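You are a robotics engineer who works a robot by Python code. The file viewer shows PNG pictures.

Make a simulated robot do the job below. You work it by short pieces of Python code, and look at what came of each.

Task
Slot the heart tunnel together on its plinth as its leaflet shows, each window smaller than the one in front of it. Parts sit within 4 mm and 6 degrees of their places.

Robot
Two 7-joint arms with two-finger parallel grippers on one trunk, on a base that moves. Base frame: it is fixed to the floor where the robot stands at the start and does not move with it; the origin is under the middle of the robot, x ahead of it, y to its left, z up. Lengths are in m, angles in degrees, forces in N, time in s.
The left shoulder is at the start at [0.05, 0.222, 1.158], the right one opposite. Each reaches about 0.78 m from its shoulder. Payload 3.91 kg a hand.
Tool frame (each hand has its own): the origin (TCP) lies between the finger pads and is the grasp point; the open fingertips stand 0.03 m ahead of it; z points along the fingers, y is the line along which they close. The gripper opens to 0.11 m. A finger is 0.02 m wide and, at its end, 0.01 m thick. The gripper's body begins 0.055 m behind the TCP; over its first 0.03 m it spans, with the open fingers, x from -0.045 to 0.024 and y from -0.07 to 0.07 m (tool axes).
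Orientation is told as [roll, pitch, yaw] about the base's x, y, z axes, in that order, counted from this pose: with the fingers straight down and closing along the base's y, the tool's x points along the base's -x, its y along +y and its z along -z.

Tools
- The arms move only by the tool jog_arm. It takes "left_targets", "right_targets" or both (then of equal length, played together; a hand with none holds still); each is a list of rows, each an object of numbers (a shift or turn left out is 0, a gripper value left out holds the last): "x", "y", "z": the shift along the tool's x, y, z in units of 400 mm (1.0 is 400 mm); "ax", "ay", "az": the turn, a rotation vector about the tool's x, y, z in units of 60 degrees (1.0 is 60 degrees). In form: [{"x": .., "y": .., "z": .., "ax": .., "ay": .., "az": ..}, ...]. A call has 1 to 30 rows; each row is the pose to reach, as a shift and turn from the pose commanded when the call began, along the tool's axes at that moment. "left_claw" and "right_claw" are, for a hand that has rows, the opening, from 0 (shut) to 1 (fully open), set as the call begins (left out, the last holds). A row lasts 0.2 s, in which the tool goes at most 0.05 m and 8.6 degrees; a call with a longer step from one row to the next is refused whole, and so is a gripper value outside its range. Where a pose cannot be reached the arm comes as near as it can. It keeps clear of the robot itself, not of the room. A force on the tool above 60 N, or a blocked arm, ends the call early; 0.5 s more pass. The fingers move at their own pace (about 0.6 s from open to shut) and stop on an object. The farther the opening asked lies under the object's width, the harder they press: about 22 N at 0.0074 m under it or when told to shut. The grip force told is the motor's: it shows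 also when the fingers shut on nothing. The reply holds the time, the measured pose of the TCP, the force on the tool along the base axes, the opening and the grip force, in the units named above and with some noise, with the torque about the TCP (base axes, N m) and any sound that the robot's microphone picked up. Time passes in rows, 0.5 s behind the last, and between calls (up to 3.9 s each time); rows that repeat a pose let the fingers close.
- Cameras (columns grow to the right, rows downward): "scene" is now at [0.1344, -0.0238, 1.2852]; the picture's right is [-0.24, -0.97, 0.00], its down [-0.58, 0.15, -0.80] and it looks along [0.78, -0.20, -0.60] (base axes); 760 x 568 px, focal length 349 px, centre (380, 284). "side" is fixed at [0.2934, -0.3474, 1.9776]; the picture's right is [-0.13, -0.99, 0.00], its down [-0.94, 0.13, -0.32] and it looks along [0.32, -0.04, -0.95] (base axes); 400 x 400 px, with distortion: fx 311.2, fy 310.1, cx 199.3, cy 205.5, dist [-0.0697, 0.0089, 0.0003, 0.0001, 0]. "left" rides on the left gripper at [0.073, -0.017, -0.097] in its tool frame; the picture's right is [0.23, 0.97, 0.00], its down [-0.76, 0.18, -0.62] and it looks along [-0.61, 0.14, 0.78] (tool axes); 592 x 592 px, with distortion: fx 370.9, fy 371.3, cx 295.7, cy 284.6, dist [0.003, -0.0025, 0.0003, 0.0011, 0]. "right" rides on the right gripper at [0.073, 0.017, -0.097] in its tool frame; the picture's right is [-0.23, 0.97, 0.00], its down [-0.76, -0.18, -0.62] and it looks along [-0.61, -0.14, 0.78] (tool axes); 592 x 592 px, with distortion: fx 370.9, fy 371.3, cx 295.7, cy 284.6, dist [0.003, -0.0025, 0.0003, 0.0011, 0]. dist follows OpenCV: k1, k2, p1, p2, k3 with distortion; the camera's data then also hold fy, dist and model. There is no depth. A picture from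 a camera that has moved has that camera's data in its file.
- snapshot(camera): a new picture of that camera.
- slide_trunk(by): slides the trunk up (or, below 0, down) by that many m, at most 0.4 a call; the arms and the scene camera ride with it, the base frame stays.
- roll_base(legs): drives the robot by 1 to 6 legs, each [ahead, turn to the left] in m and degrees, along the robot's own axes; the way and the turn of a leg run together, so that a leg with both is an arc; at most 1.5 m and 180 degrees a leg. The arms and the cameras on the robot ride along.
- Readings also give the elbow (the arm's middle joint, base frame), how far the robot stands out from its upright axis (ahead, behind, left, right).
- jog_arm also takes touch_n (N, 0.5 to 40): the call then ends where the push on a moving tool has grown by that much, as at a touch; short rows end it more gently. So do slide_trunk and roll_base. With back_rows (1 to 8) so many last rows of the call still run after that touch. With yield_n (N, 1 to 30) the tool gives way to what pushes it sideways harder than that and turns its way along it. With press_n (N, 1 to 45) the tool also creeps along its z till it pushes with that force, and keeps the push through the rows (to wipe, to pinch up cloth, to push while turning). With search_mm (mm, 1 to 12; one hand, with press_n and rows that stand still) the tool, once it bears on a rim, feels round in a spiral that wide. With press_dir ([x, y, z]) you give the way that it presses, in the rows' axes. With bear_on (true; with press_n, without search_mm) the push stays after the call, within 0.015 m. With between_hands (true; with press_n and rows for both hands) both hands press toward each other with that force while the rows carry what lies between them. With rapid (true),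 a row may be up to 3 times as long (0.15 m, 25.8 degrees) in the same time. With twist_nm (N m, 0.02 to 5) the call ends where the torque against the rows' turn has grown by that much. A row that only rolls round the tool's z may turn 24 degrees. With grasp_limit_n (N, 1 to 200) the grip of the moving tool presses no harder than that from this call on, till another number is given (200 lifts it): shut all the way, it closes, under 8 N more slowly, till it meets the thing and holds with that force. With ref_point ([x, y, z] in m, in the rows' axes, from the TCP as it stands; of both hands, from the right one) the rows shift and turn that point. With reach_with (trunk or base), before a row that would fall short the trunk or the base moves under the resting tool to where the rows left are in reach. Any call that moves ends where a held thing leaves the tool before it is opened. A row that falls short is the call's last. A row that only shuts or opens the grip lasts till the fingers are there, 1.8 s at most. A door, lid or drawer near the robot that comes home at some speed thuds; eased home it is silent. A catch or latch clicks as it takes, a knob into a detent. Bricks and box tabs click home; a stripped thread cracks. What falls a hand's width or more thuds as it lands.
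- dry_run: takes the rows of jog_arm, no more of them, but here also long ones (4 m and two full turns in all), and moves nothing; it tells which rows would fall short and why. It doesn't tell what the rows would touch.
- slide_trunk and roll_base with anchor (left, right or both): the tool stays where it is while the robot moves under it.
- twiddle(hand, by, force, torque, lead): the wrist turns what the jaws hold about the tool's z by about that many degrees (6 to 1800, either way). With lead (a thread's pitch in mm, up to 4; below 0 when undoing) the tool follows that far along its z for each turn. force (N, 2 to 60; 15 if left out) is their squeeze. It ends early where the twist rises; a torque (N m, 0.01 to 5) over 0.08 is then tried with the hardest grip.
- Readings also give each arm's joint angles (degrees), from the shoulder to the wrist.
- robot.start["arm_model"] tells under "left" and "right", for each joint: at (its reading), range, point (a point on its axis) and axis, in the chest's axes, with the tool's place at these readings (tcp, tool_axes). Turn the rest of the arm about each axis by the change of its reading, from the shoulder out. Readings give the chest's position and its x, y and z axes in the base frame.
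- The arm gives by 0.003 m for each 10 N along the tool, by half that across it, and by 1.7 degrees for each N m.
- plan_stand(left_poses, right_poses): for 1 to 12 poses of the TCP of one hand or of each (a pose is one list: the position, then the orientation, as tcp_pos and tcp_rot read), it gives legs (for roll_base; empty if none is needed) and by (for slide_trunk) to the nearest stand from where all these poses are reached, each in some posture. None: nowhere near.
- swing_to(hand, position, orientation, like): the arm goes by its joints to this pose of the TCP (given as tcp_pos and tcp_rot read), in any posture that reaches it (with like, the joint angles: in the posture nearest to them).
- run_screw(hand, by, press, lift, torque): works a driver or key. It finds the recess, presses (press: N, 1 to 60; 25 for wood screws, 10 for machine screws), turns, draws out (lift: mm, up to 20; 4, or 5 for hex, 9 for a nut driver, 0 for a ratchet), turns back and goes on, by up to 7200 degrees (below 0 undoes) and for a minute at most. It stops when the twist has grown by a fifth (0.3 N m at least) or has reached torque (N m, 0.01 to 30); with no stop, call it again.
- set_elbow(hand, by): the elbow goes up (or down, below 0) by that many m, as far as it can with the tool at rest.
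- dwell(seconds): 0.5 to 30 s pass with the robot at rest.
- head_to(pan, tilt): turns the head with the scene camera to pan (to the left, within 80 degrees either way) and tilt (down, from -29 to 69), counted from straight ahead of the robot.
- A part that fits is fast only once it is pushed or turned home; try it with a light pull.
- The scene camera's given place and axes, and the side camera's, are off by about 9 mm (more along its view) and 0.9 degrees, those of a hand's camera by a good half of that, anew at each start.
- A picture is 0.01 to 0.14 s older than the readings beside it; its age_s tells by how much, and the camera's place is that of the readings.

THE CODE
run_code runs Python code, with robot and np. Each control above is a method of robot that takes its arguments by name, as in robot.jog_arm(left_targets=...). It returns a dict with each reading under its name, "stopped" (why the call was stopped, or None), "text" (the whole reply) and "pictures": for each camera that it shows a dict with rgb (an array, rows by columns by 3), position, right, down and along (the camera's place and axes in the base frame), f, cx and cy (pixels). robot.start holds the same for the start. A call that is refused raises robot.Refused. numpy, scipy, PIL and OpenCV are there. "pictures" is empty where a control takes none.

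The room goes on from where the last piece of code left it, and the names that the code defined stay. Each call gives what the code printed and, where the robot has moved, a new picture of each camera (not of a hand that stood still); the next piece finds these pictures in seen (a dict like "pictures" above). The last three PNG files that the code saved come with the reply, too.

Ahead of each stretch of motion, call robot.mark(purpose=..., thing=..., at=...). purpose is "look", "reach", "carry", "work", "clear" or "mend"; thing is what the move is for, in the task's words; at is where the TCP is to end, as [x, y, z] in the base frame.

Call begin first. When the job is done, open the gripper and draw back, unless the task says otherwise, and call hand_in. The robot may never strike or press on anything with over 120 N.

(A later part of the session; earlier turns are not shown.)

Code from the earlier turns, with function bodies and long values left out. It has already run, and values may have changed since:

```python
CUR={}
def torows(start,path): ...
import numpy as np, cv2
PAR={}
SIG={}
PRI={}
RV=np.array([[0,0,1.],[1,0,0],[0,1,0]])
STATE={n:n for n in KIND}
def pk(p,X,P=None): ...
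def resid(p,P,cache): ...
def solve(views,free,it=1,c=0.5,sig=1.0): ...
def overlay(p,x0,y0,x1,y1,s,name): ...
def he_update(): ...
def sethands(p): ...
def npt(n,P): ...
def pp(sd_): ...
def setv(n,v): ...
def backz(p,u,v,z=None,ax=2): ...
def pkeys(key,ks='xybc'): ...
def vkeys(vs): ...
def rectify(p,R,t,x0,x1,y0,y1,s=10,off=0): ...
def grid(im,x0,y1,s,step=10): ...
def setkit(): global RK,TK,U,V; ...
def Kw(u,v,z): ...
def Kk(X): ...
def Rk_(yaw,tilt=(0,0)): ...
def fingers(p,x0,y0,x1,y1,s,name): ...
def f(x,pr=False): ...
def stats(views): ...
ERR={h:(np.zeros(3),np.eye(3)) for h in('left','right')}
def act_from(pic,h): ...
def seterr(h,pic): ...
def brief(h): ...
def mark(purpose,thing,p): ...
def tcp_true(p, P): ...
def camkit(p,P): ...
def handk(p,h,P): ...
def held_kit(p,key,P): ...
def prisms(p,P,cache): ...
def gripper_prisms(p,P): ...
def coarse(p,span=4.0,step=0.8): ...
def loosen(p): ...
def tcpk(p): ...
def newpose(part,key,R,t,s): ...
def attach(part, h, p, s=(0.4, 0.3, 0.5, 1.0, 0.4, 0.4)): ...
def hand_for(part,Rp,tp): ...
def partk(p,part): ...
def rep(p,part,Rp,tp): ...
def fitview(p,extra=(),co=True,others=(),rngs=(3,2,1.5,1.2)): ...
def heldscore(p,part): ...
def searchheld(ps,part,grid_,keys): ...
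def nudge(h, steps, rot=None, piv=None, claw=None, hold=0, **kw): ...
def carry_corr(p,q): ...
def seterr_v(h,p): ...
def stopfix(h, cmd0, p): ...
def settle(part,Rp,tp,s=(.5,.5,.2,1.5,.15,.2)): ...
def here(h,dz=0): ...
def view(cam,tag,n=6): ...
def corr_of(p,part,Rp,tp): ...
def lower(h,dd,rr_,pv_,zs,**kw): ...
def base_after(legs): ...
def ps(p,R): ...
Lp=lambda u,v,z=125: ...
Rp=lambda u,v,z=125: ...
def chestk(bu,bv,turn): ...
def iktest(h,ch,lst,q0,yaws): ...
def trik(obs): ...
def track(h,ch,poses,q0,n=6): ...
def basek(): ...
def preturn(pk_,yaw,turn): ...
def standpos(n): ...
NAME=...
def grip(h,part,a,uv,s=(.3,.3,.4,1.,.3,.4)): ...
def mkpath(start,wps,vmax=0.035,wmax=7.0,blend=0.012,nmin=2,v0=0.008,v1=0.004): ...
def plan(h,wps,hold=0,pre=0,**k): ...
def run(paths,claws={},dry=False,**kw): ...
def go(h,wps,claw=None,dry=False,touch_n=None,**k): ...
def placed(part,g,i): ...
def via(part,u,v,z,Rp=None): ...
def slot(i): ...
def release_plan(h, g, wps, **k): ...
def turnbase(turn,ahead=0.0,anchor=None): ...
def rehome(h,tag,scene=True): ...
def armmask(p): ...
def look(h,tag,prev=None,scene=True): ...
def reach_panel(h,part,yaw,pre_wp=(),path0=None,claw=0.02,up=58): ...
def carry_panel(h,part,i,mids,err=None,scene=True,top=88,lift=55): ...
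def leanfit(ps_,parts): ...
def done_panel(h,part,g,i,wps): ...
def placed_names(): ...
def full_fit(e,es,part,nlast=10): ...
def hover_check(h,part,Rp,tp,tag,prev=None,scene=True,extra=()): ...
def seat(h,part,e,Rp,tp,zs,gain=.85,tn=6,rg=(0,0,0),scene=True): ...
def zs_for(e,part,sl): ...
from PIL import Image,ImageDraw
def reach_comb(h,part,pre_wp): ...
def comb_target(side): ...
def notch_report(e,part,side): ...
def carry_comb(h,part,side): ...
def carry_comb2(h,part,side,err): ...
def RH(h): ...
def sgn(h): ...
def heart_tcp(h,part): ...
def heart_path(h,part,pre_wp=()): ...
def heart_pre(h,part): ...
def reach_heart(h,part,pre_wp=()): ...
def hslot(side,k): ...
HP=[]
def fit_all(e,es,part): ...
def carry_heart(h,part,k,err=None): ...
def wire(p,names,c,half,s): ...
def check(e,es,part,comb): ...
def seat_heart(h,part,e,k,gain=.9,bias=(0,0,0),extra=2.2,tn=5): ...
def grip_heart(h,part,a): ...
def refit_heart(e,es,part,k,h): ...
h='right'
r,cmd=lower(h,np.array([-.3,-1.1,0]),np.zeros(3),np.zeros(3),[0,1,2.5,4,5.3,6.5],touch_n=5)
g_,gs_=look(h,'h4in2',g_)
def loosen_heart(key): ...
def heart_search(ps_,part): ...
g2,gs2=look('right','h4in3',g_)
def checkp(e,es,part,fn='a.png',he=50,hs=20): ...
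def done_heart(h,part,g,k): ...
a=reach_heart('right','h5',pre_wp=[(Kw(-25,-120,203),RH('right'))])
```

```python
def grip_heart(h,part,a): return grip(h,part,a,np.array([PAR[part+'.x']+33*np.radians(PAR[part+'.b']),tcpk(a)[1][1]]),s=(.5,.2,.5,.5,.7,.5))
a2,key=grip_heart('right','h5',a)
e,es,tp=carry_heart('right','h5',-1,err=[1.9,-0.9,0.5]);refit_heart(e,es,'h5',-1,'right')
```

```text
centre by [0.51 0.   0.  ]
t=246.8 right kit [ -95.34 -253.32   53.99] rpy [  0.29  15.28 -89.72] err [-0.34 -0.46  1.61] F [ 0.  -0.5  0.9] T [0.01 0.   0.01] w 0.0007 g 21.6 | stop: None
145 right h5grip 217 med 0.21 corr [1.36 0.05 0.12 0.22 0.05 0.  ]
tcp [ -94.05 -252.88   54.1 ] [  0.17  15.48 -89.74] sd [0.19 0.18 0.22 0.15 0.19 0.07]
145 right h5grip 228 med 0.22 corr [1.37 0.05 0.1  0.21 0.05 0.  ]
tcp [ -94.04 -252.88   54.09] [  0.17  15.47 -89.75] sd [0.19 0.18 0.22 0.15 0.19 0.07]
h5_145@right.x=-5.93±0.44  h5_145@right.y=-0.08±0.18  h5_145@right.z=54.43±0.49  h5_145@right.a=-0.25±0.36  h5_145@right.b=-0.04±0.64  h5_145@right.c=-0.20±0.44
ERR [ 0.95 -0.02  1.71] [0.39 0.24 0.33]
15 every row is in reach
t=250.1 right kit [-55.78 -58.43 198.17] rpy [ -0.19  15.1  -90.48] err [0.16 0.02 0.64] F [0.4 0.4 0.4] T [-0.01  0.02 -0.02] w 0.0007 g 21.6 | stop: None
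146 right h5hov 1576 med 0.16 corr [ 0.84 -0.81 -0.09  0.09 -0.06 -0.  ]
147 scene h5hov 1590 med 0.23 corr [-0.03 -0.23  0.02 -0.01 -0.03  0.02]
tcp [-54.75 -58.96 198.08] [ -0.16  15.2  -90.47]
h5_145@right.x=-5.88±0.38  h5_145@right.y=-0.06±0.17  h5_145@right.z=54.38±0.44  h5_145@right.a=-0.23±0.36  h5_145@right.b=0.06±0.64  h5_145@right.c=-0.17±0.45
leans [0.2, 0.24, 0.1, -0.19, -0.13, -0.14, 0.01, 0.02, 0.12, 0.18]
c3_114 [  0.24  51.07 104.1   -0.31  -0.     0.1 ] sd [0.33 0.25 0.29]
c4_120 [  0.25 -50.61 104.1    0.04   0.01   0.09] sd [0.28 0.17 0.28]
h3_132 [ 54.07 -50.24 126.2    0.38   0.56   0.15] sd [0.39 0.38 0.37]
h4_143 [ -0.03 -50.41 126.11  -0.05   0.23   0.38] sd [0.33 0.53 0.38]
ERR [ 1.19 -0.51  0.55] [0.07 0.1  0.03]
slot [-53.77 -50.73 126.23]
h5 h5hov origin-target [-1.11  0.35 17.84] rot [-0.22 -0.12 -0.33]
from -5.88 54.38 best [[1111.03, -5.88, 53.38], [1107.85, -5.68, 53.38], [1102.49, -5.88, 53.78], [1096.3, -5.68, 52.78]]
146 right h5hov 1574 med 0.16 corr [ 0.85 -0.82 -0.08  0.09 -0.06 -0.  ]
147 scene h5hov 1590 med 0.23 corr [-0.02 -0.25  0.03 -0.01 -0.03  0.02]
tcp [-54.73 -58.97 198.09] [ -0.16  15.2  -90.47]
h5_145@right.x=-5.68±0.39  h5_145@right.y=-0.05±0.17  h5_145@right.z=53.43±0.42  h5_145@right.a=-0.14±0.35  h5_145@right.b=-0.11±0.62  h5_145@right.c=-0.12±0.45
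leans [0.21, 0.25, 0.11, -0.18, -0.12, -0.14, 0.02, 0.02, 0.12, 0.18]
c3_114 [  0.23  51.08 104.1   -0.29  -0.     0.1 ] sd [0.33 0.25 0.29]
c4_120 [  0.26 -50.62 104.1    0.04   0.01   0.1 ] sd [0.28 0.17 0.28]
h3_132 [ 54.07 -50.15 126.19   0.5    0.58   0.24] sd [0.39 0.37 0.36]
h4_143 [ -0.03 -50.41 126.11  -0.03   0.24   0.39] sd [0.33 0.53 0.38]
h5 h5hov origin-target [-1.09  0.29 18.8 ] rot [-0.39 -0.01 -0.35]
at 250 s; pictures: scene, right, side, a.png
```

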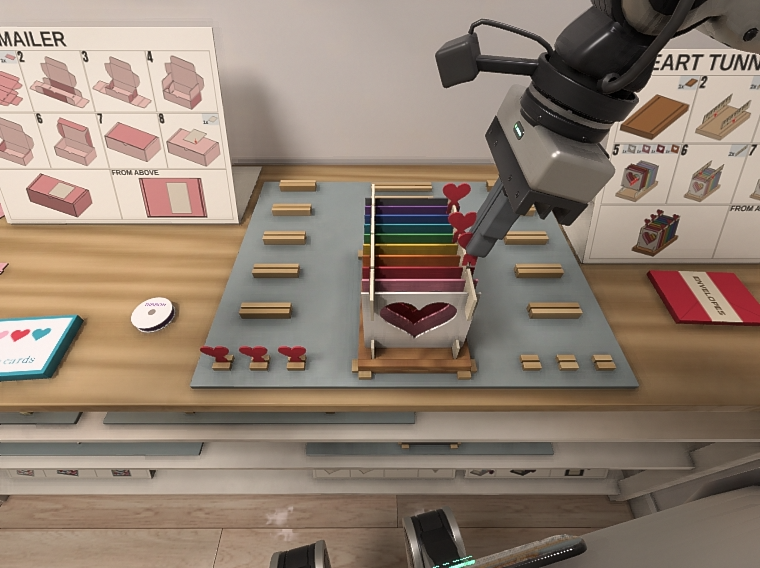

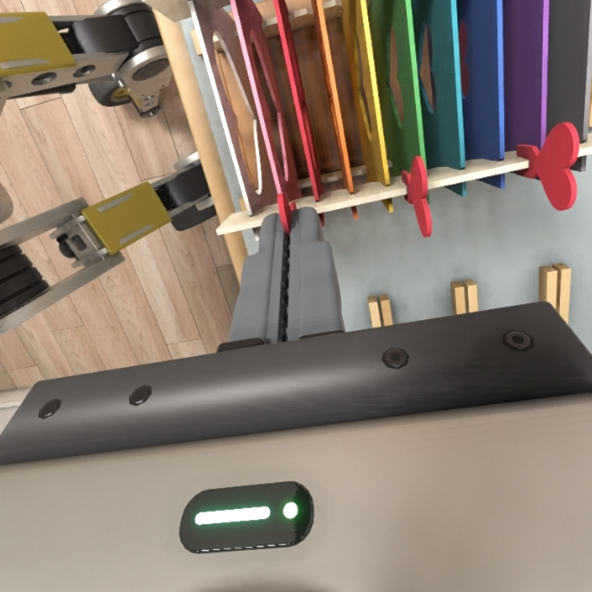

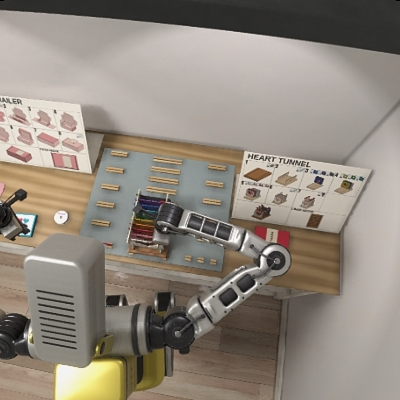

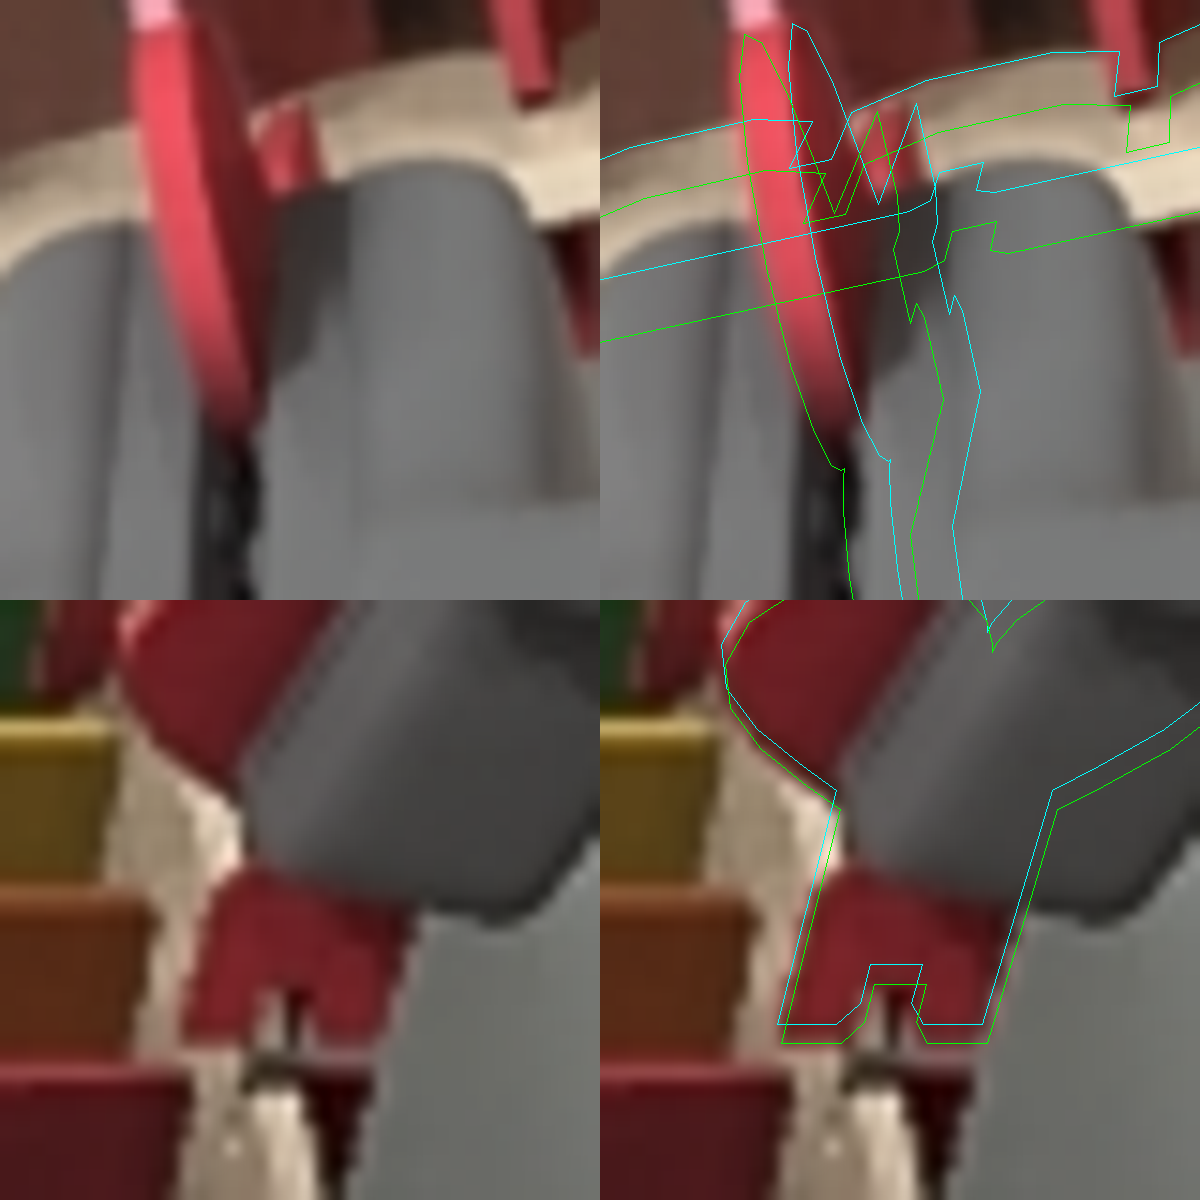

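```python
g_,gs_=seat_heart('right','h5',e,-1,gain=np.array([.9,1,1]),bias=(0,-.35,0),extra=2.2,tn=5)
```

```text
t=252.5 right kit [-55.81 -59.57 179.86] rpy [  0.09  15.26 -90.34] err [-0.89 -0.47  3.33] F [-0.  -0.6  3.2] T [0.02 0.05 0.03] w 0.0007 g 21.6 | stop: None
148 right h5in 1530 med 0.15 corr [ 1.94 -0.72 -0.89  0.16  0.07 -0.05]
149 scene h5in 1543 med 0.25 corr [-0.07 -0.23 -0.02 -0.   -0.03  0.01]
tcp [-53.75 -59.7  178.97] [ -0.03  15.39 -90.42]
h5_145@right.x=-5.69±0.41  h5_145@right.y=-0.06±0.17  h5_145@right.z=53.42±0.45  h5_145@right.a=-0.15±0.35  h5_145@right.b=-0.14±0.63  h5_145@right.c=-0.13±0.44
leans [-0.15, 0.23, 0.02, -0.28, -0.26, -0.24, -0.04, -0.05, 0.02, 0.09]
c3_114 [  0.18  51.14 104.11  -0.21   0.     0.04] sd [0.4  0.26 0.29]
c4_120 [  0.17 -50.68 104.07  -0.21  -0.01  -0.01] sd [0.25 0.17 0.27]
h3_132 [ 54.44 -50.15 126.18  -0.13  -0.69  -0.51] sd [0.48 0.39 0.38]
h4_143 [ -0.18 -50.34 126.14  -0.03   0.31   0.32] sd [0.31 0.47 0.37]
h5 h5in origin-target [ 0.1  -0.47 -0.24] rot [-0.23 -0.15 -0.33]
at 253 s; pictures: scene, right, side, a.png
```

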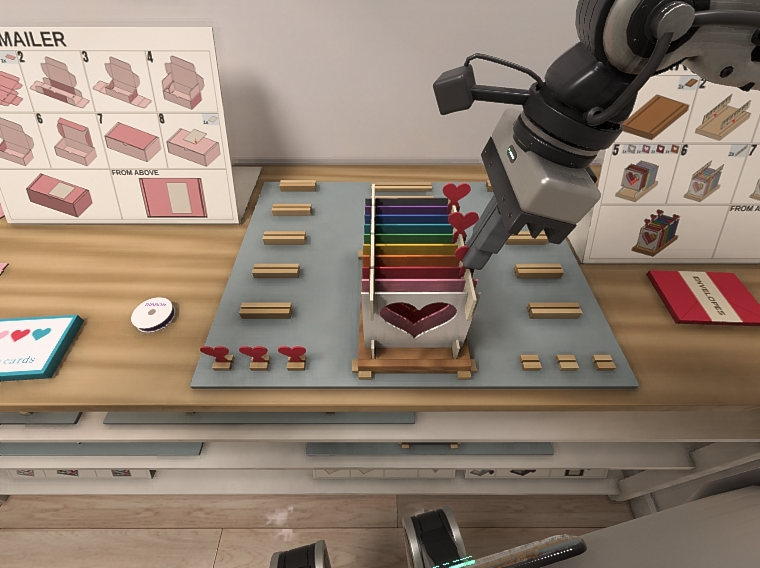

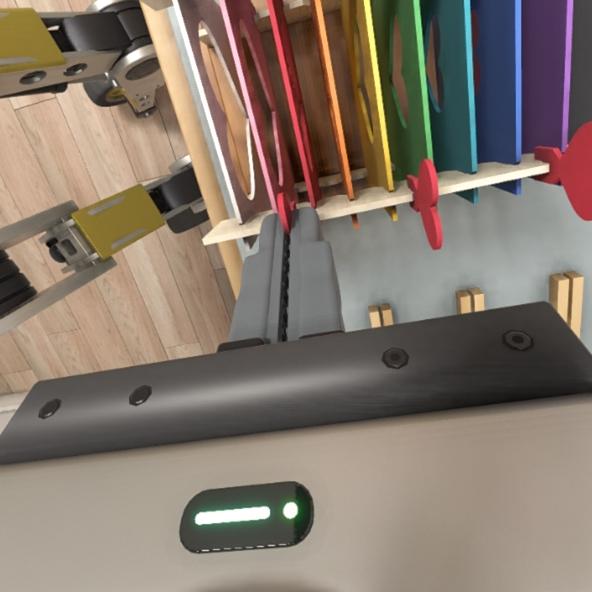

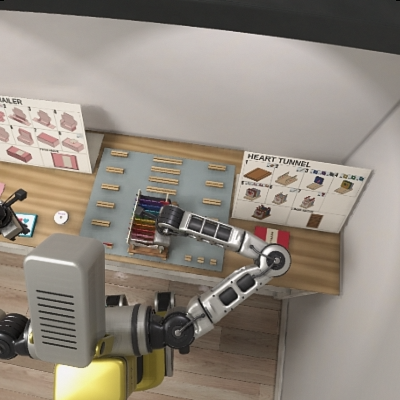

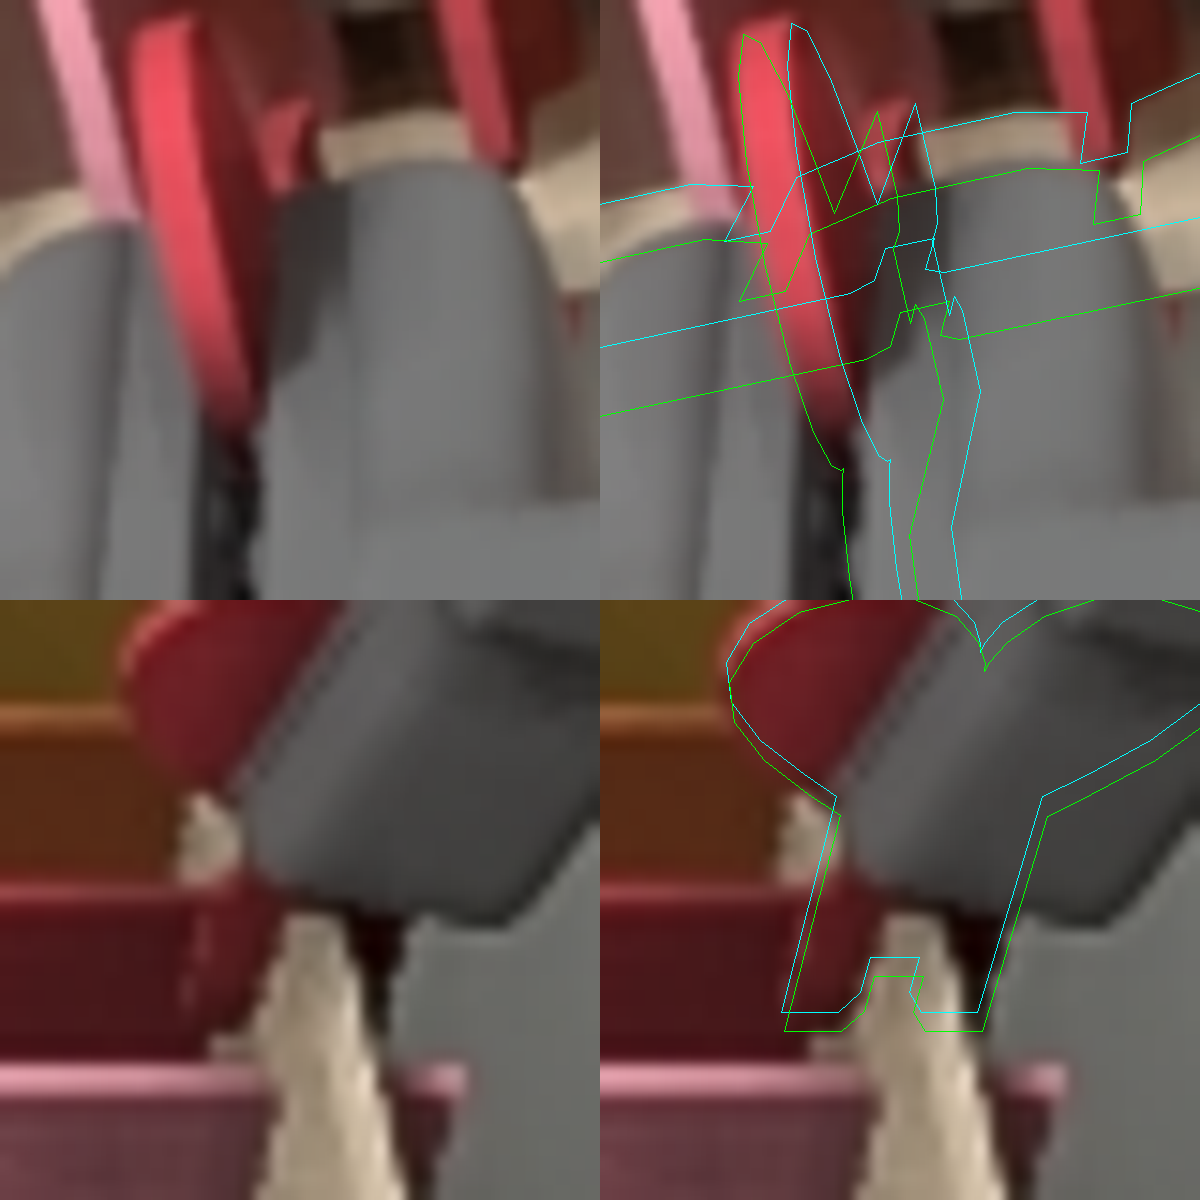

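```python
key=settle('h5',RV,hslot(-1,-1),(1.,1.,.4,5.,3.,3.));HP.append(key)
path=release_plan('right',g_,[36,(Kw(-65,-215,235),RH('right'))]);mark('clear',NAME['h5'],path[-1][0])
t=robot.dry_run(right_targets=torows(CUR['right'],path))['text'];assert t.startswith('every row'),t
run({'right':path},{'right':0.016})
for n in('h0','h1','h2'): PAR[n+'.x']=PRI[n+'.x']=-94.3
a=reach_heart('left','h2')
overlay(a,180,60,420,300,4,'a.png')
```

```text
t=255.2 right kit [ -65.74 -215.45  234.99] rpy [ -0.34  15.25 -90.19] err [ 0.46 -0.96  0.29] F [-0.5 -0.6 -1.1] T [0.01 0.02 0.04] w 0.0162 g 0.1 | stop: None
t=258.2 left kit [-91.76 158.24  53.81] rpy [-0.02 15.24 90.27] err [2.44 0.71 0.84] F [0.2 0.4 0.5] T [-0.02  0.02 -0.04] w 0.016 g 0.0 | stop: None
150 left h2pre 211 med 0.18 corr [-1.49 -0.77  0.59 -0.04  0.03 -0.08]
151 scene h2pre 1472 med 0.17 corr [-0.09 -0.11 -0.21 -0.04 -0.04  0.02]
tcp [-92.96 157.07  54.41] [ 0.01 15.29 90.19] sd [0.16 0.21 0.28 0.19 0.16 0.09]
h2.x=-94.16±0.32  h2.y=149.88±0.74  h2.b=-0.15±0.50  h2.c=-0.01±0.35
ERR [ 1.24 -0.46  1.43] [-0.29  0.01  0.19]
want [-94.06 157.65  52.98] elbow [-204.  461.  318.] [95.0, 33.8, -108.8, 117.6, -88.0, 59.5, -21.1]
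at 258 s; pictures: scene, right, left, side, a.png
```

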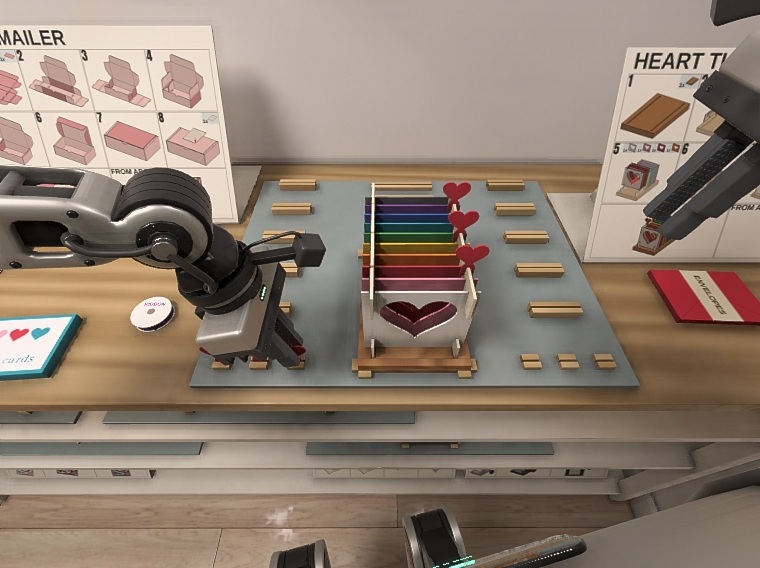

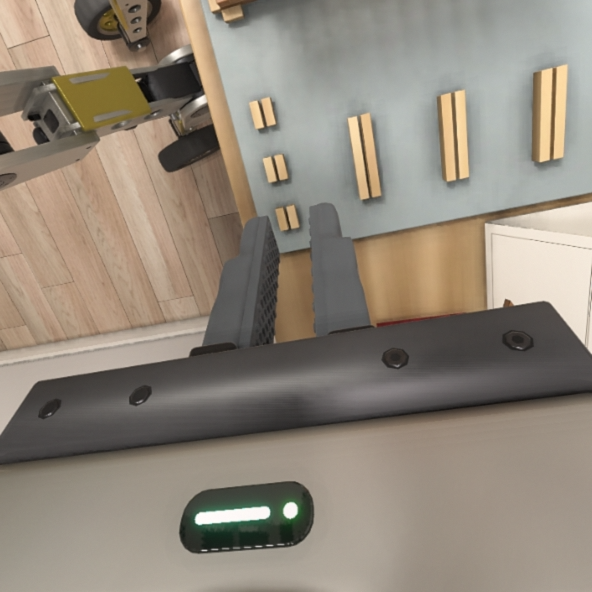

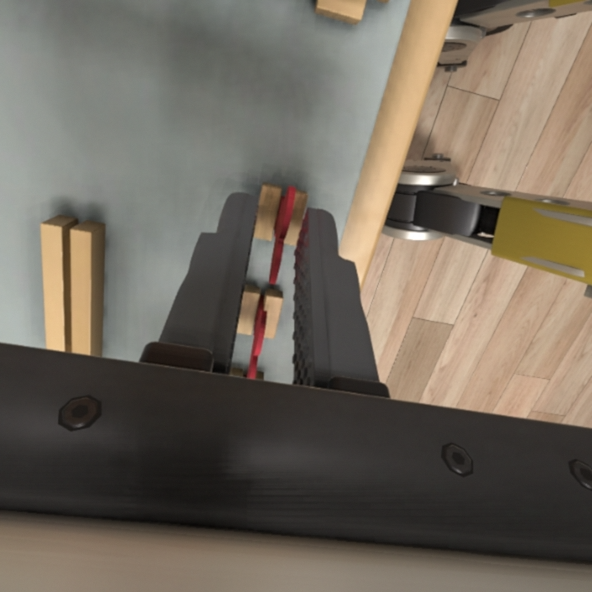

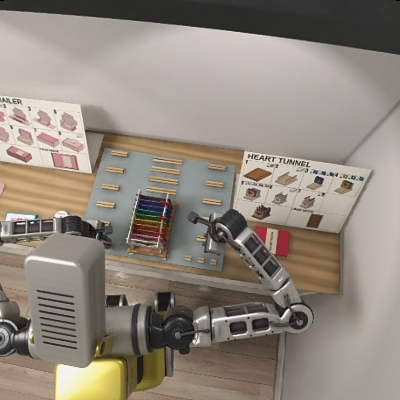

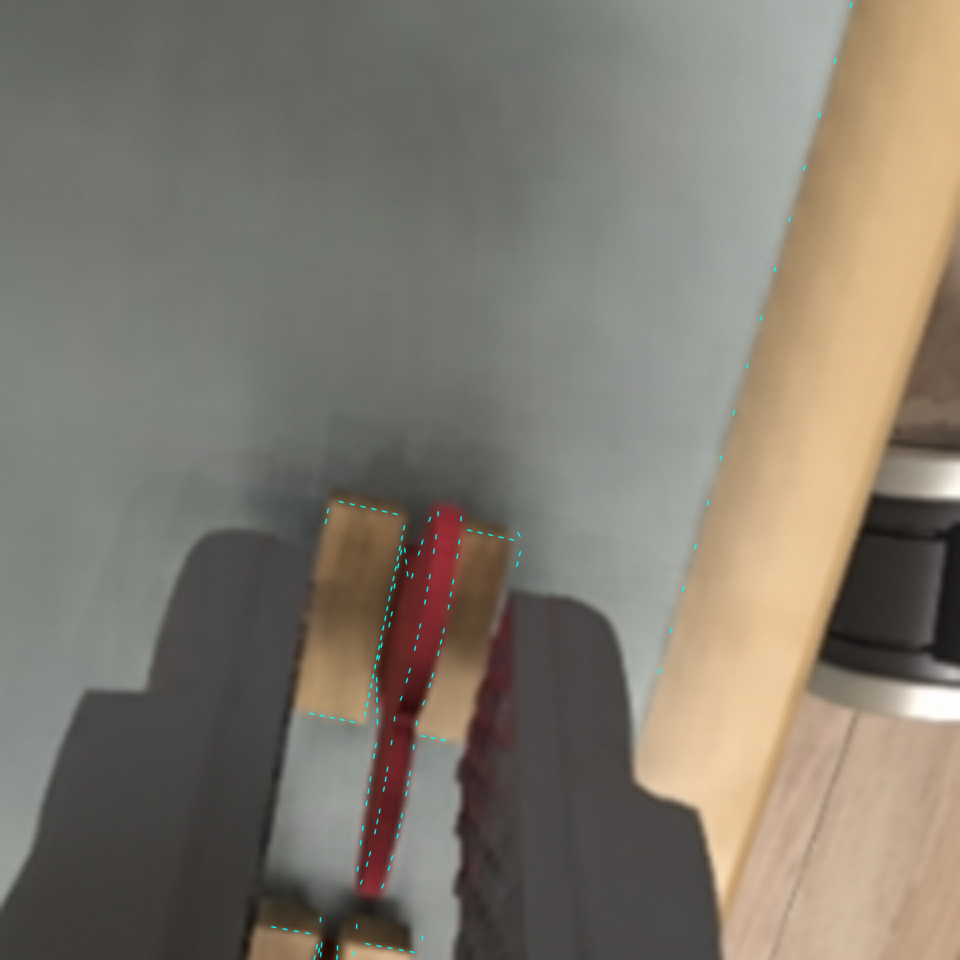

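```python
a2,key=grip_heart('left','h2',a)
e,es,tp=carry_heart('left','h2',1,err=[0.8,0,0.8]);refit_heart(e,es,'h2',1,'left')
```

```text
centre by [-1.28  0.    0.  ]
t=258.9 left kit [-94.46 157.28  54.61] rpy [ 0.08 15.15 89.73] err [ 1.03 -0.24  1.63] F [ 0.4  0.4 -0.6] T [ 0.   -0.05 -0.01] w 0.0013 g 22.2 | stop: None
152 left h2grip 111 med 0.17 corr [-0.09 -0.67 -0.06  0.    0.04  0.04]
tcp [-94.35 156.62  54.56] [ 0.12 15.16 89.78] sd [0.27 0.24 0.31 0.21 0.22 0.1 ]
152 left h2grip 122 med 0.18 corr [-0.09 -0.67 -0.05  0.    0.04  0.04]
tcp [-94.35 156.62  54.56] [ 0.12 15.16 89.78] sd [0.27 0.24 0.31 0.21 0.22 0.1 ]
h2_152@left.x=-7.76±0.49  h2_152@left.y=0.00±0.18  h2_152@left.z=54.41±0.50  h2_152@left.a=0.01±0.34  h2_152@left.b=-0.01±0.69  h2_152@left.c=0.01±0.44
ERR [ 1.13 -0.91  1.58] [-0.16  0.12 -0.25]
15 every row is in reach
t=262.2 left kit [ 56.01  58.38 199.88] rpy [ 0.02 15.3  90.22] err [2.58 0.31 2.13] F [-0.5 -0.9  0.3] T [0.03 0.01 0.01] w 0.0013 g 22.7 | stop: None
153 left h2hov 2163 med 0.22 corr [-0.45 -0.24 -0.03  0.1  -0.09 -0.01]
154 scene h2hov 1729 med 0.20 corr [-0.21 -0.02 -0.01 -0.02 -0.04  0.  ]
tcp [ 55.65  58.02 199.85] [-0.03 15.18 90.2 ]
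h2_152@left.x=-7.71±0.40  h2_152@left.y=-0.00±0.18  h2_152@left.z=54.29±0.44  h2_152@left.a=0.02±0.34  h2_152@left.b=0.02±0.64  h2_152@left.c=0.01±0.45
leans [-0.05, 0.17, -0.03, -0.09, -0.3, -0.14, 0.02, -0.01, 0.03, 0.0]
c3_114 [  0.12  51.4  104.07   0.21  -0.01   0.05] sd [0.2  0.16 0.24]
c4_120 [  0.08 -50.48 104.09   0.01   0.     0.01] sd [0.43 0.26 0.29]
h3_132 [ 54.69 -50.2  126.16   0.42  -0.16  -0.09] sd [0.89 0.85 0.39]
h4_143 [ -0.38 -50.37 126.13  -0.89   0.04  -0.05] sd [0.87 0.88 0.39]
h5_150 [-53.85 -50.67 126.19  -0.62  -0.35  -0.47] sd [0.39 0.36 0.35]
ERR [ 2.22 -0.05  2.1 ] [-0.17  0.07 -0.05]
slot [ 54.14  51.31 126.2 ]
h2 h2hov origin-target [ 1.57 -0.07 19.23] rot [-0.04 -0.05  0.2 ]
from -7.71 54.29 best [[1142.38, -6.91, 53.89], [1142.21, -6.91, 53.69], [1142.19, -7.11, 53.89], [1141.48, -7.11, 54.09]]
153 left h2hov 2166 med 0.22 corr [-0.45 -0.25 -0.03  0.1  -0.08 -0.01]
154 scene h2hov 1732 med 0.20 corr [-0.21 -0.04  0.01 -0.01 -0.04  0.  ]
tcp [ 55.65  58.01 199.85] [-0.03 15.18 90.2 ]
h2_152@left.x=-7.03±0.41  h2_152@left.y=0.01±0.18  h2_152@left.z=53.88±0.43  h2_152@left.a=0.01±0.33  h2_152@left.b=0.12±0.65  h2_152@left.c=-0.00±0.45
leans [-0.05, 0.17, -0.03, -0.09, -0.29, -0.13, 0.02, -0.01, 0.03, 0.01]
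c3_114 [  0.12  51.39 104.07   0.21  -0.01   0.05] sd [0.2  0.16 0.24]
c4_120 [  0.07 -50.49 104.09   0.03   0.     0.01] sd [0.43 0.26 0.29]
h3_132 [ 54.69 -50.2  126.16   0.45  -0.15  -0.08] sd [0.89 0.85 0.39]
h4_143 [ -0.37 -50.46 126.13  -0.8    0.21   0.04] sd [0.86 0.82 0.39]
h5_150 [-53.85 -50.67 126.19  -0.59  -0.34  -0.46] sd [0.39 0.36 0.35]
h2 h2hov origin-target [ 1.56 -0.61 19.8 ] rot [-0.14 -0.05  0.21]
at 262 s; pictures: scene, left, side, a.png
```

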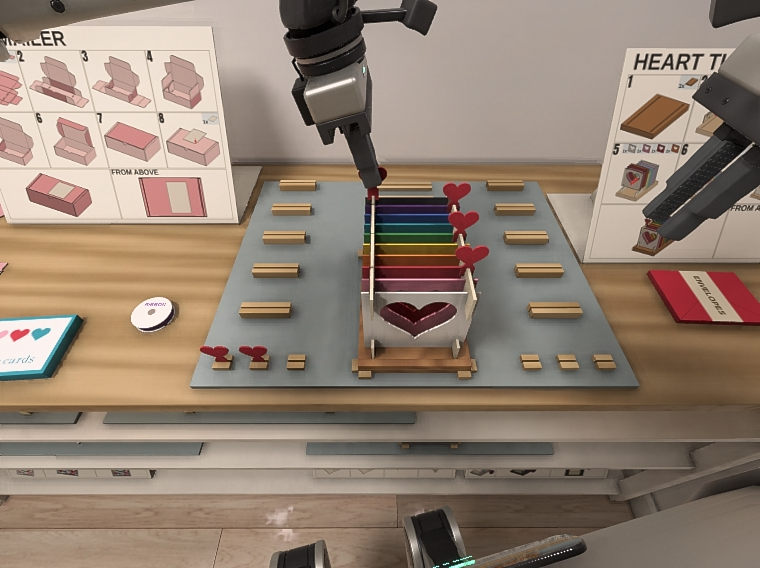

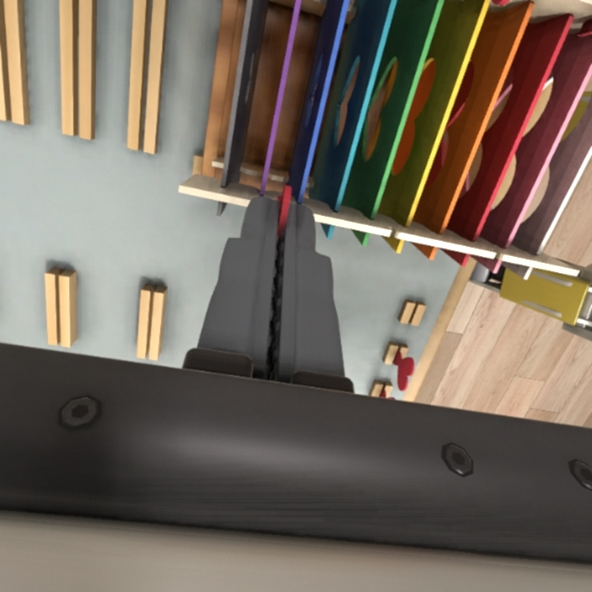

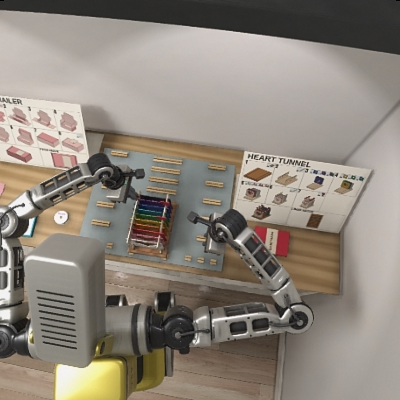

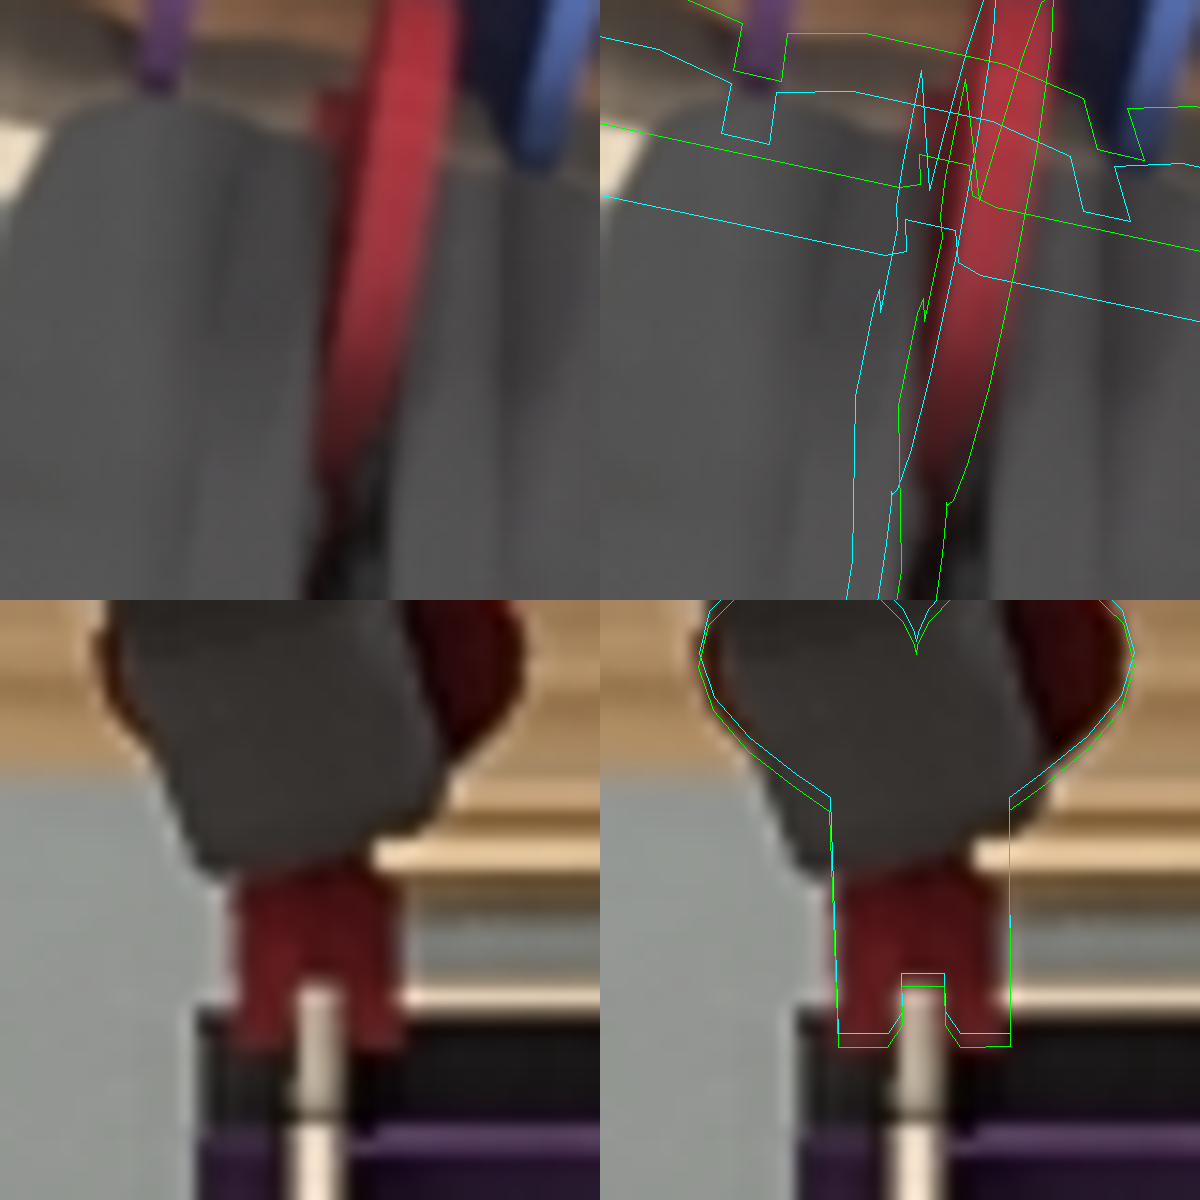

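```python
k_=STATE['h2'];PAR[k_+'.x']=PRI[k_+'.x']=-7.55;PAR[k_+'.z']=PRI[k_+'.z']=53.9;rep(e,'h2',RV,hslot(1,1))
g_,gs_=seat_heart('left','h2',e,1,gain=np.array([.9,.8,1]),bias=(0,0,0),extra=2.4,tn=5)
```

```text
h2 h2hov origin-target [ 1.56 -0.12 19.65] rot [-0.14 -0.05  0.21]
t=265.1 left kit [ 54.2   57.91 180.44] rpy [ 0.02 15.22 90.12] err [ 2.22 -0.05  2.1 ] F [-0.3 -0.5  0.9] T [-0.01 -0.02  0.01] w 0.0013 g 22.4 | stop: stopped in row 10 (left hand): the force on the tool changed by as much as was asked; the commanded pose now lies on the row's line, as far along as the tool got
    ["stopped in row 10 (left hand): the force on the tool changed by as much as was asked; the commanded pose now lies on the row's line, as far along as the tool got"]
155 left h2in 2059 med 0.21 corr [-0.69  0.38 -0.65  0.04 -0.07  0.09]
156 scene h2in 1702 med 0.20 corr [-0.23 -0.13 -0.05 -0.02 -0.05  0.01]
tcp [ 53.43  58.07 179.79] [-0.04 15.16 90.19]
h2_152@left.x=-7.57±0.44  h2_152@left.y=0.01±0.18  h2_152@left.z=53.85±0.46  h2_152@left.a=0.02±0.33  h2_152@left.b=0.07±0.64  h2_152@left.c=0.02±0.45
leans [-0.4, -0.15, -0.35, -0.59, -0.6, -0.44, -0.33, -0.37, -0.35, -0.33]
c3_114 [ -0.55  51.53 104.03   1.06  -0.    -0.02] sd [0.2  0.16 0.23]
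c4_120 [ -0.42 -50.55 104.09  -0.04  -0.     0.02] sd [0.48 0.28 0.29]
h3_132 [ 54.54 -50.15 126.12   0.43  -0.7   -0.26] sd [0.89 0.85 0.39]
h4_143 [ -0.51 -50.38 126.09  -0.54  -0.42  -0.22] sd [0.87 0.86 0.39]
h5_150 [-54.14 -50.56 126.16  -0.33  -0.71  -0.21] sd [0.84 0.78 0.39]
h2 h2in origin-target [ 0.01  0.45 -0.31] rot [-0.06 -0.06  0.19]
at 265 s; pictures: scene, left, side, a.png
```

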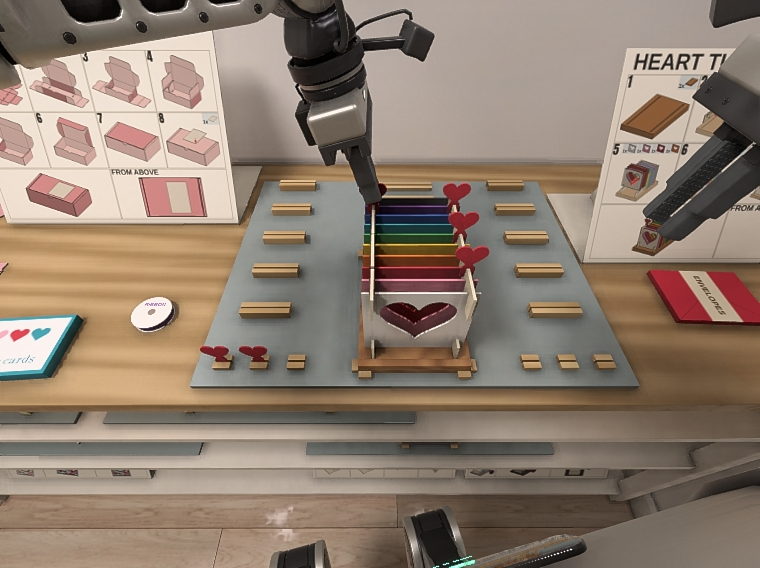

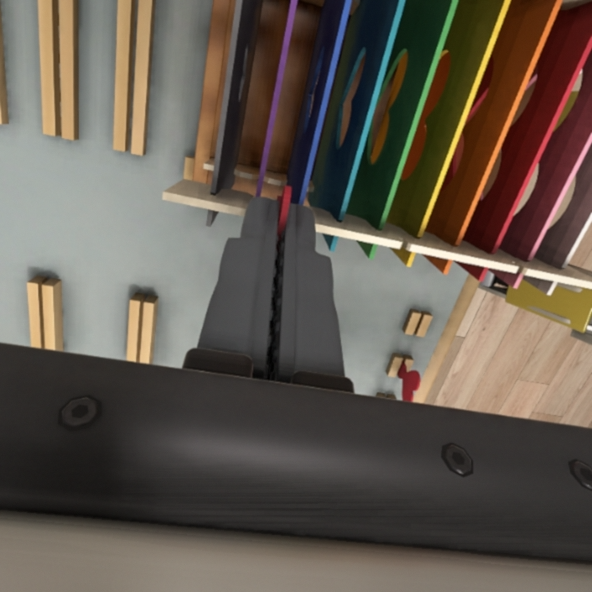

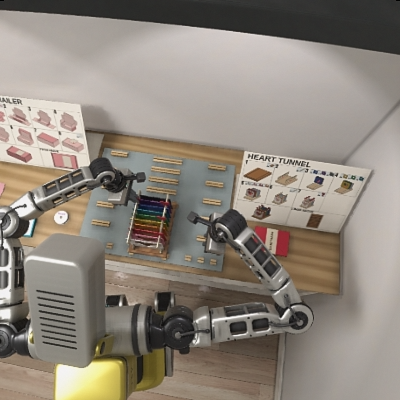

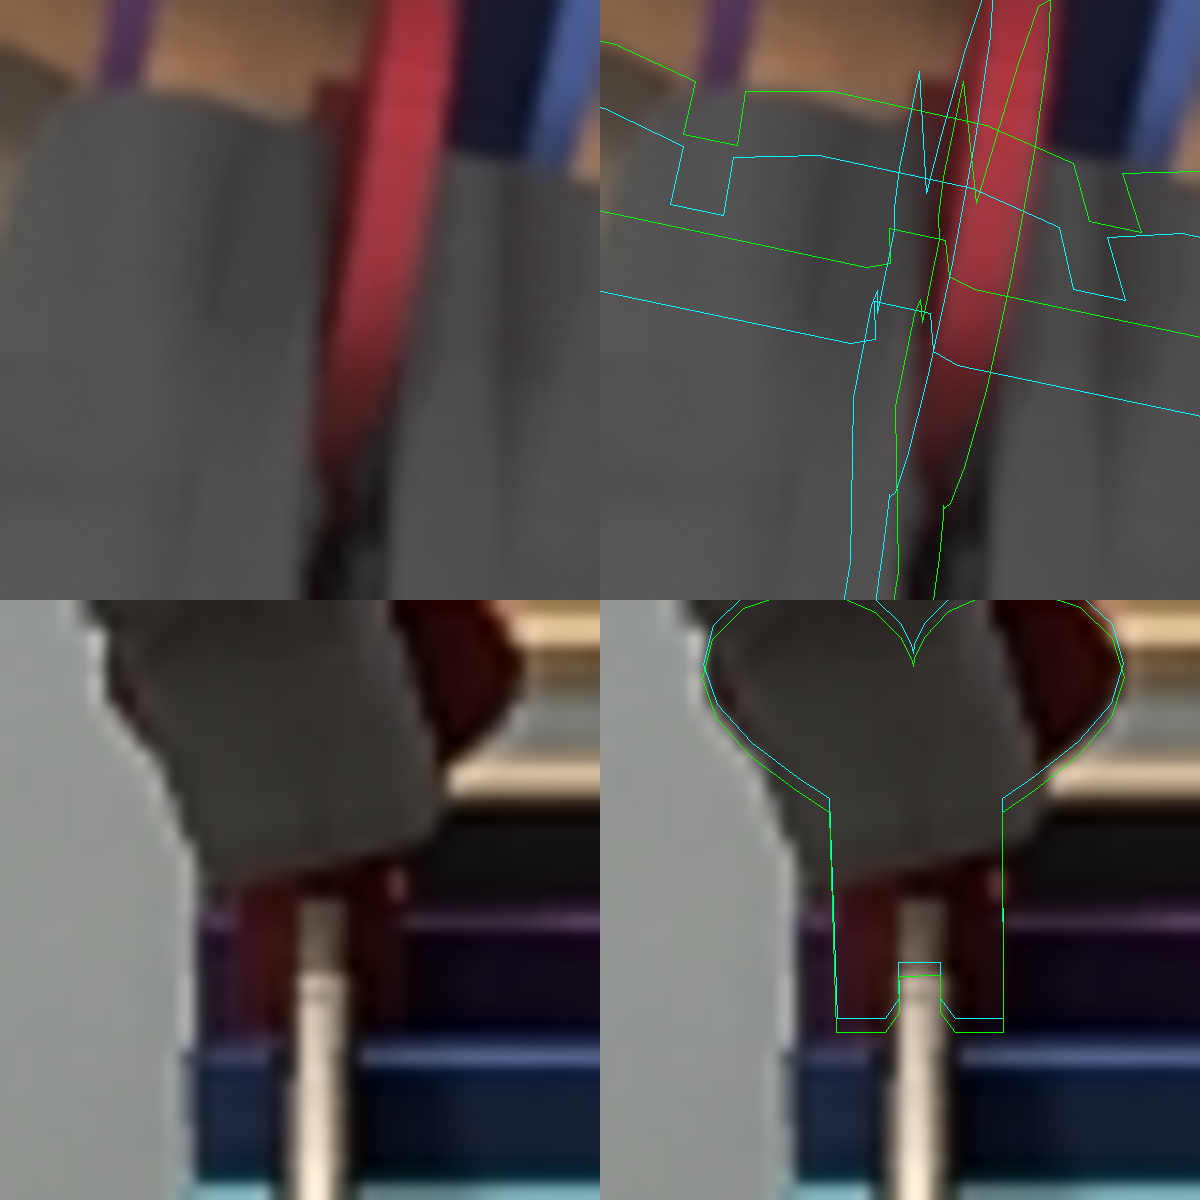

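```python
done_heart('left','h2',g_,1)
ERR['left']=(RK@np.array([1.2,-0.4,1.4])/1000,ERR['left'][1])
a=reach_heart('left','h1',pre_wp=[(Kw(10,115,205),RH('left'))])
overlay(a,180,60,420,300,4,'a.png')
```

```text
t=266.9 left kit [ 51.34  57.29 209.88] rpy [ 0.01 15.3  90.22] err [-0.7  -0.89  0.38] F [ 0.2  0.7 -0.1] T [ 0.02 -0.02 -0.03] w 0.0159 g 0.1 | stop: None
t=269.6 left kit [-94.62 204.57  52.54] rpy [-0.03 14.82 90.22] err [ 0.78 -0.46  0.96] F [-0.5  0.   0.4] T [ 0.01  0.01 -0.01] w 0.0159 g 0.1 | stop: None
157 left h1pre 312 med 0.26 corr [-0.72 -0.06  0.55 -0.36  0.01 -0.26]
158 scene h1pre 1538 med 0.16 corr [-0.37 -0.2  -0.55 -0.03 -0.08  0.  ]
tcp [-95.29 204.31  53.09] [-0.13 15.17 89.94] sd [0.16 0.15 0.26 0.14 0.18 0.05]
h1.x=-94.55±0.29  h1.y=197.28±0.81  h1.b=-0.52±0.46  h1.c=-0.14±0.35
ERR [ 0.11 -0.72  1.51] [-0.34 -0.05 -0.08]
want [-94.45 205.05  52.98] elbow [-237.  491.  308.] [92.5, 42.8, -107.3, 118.9, -88.8, 62.3, -28.5]
at 270 s; pictures: scene, left, side, a.png
```

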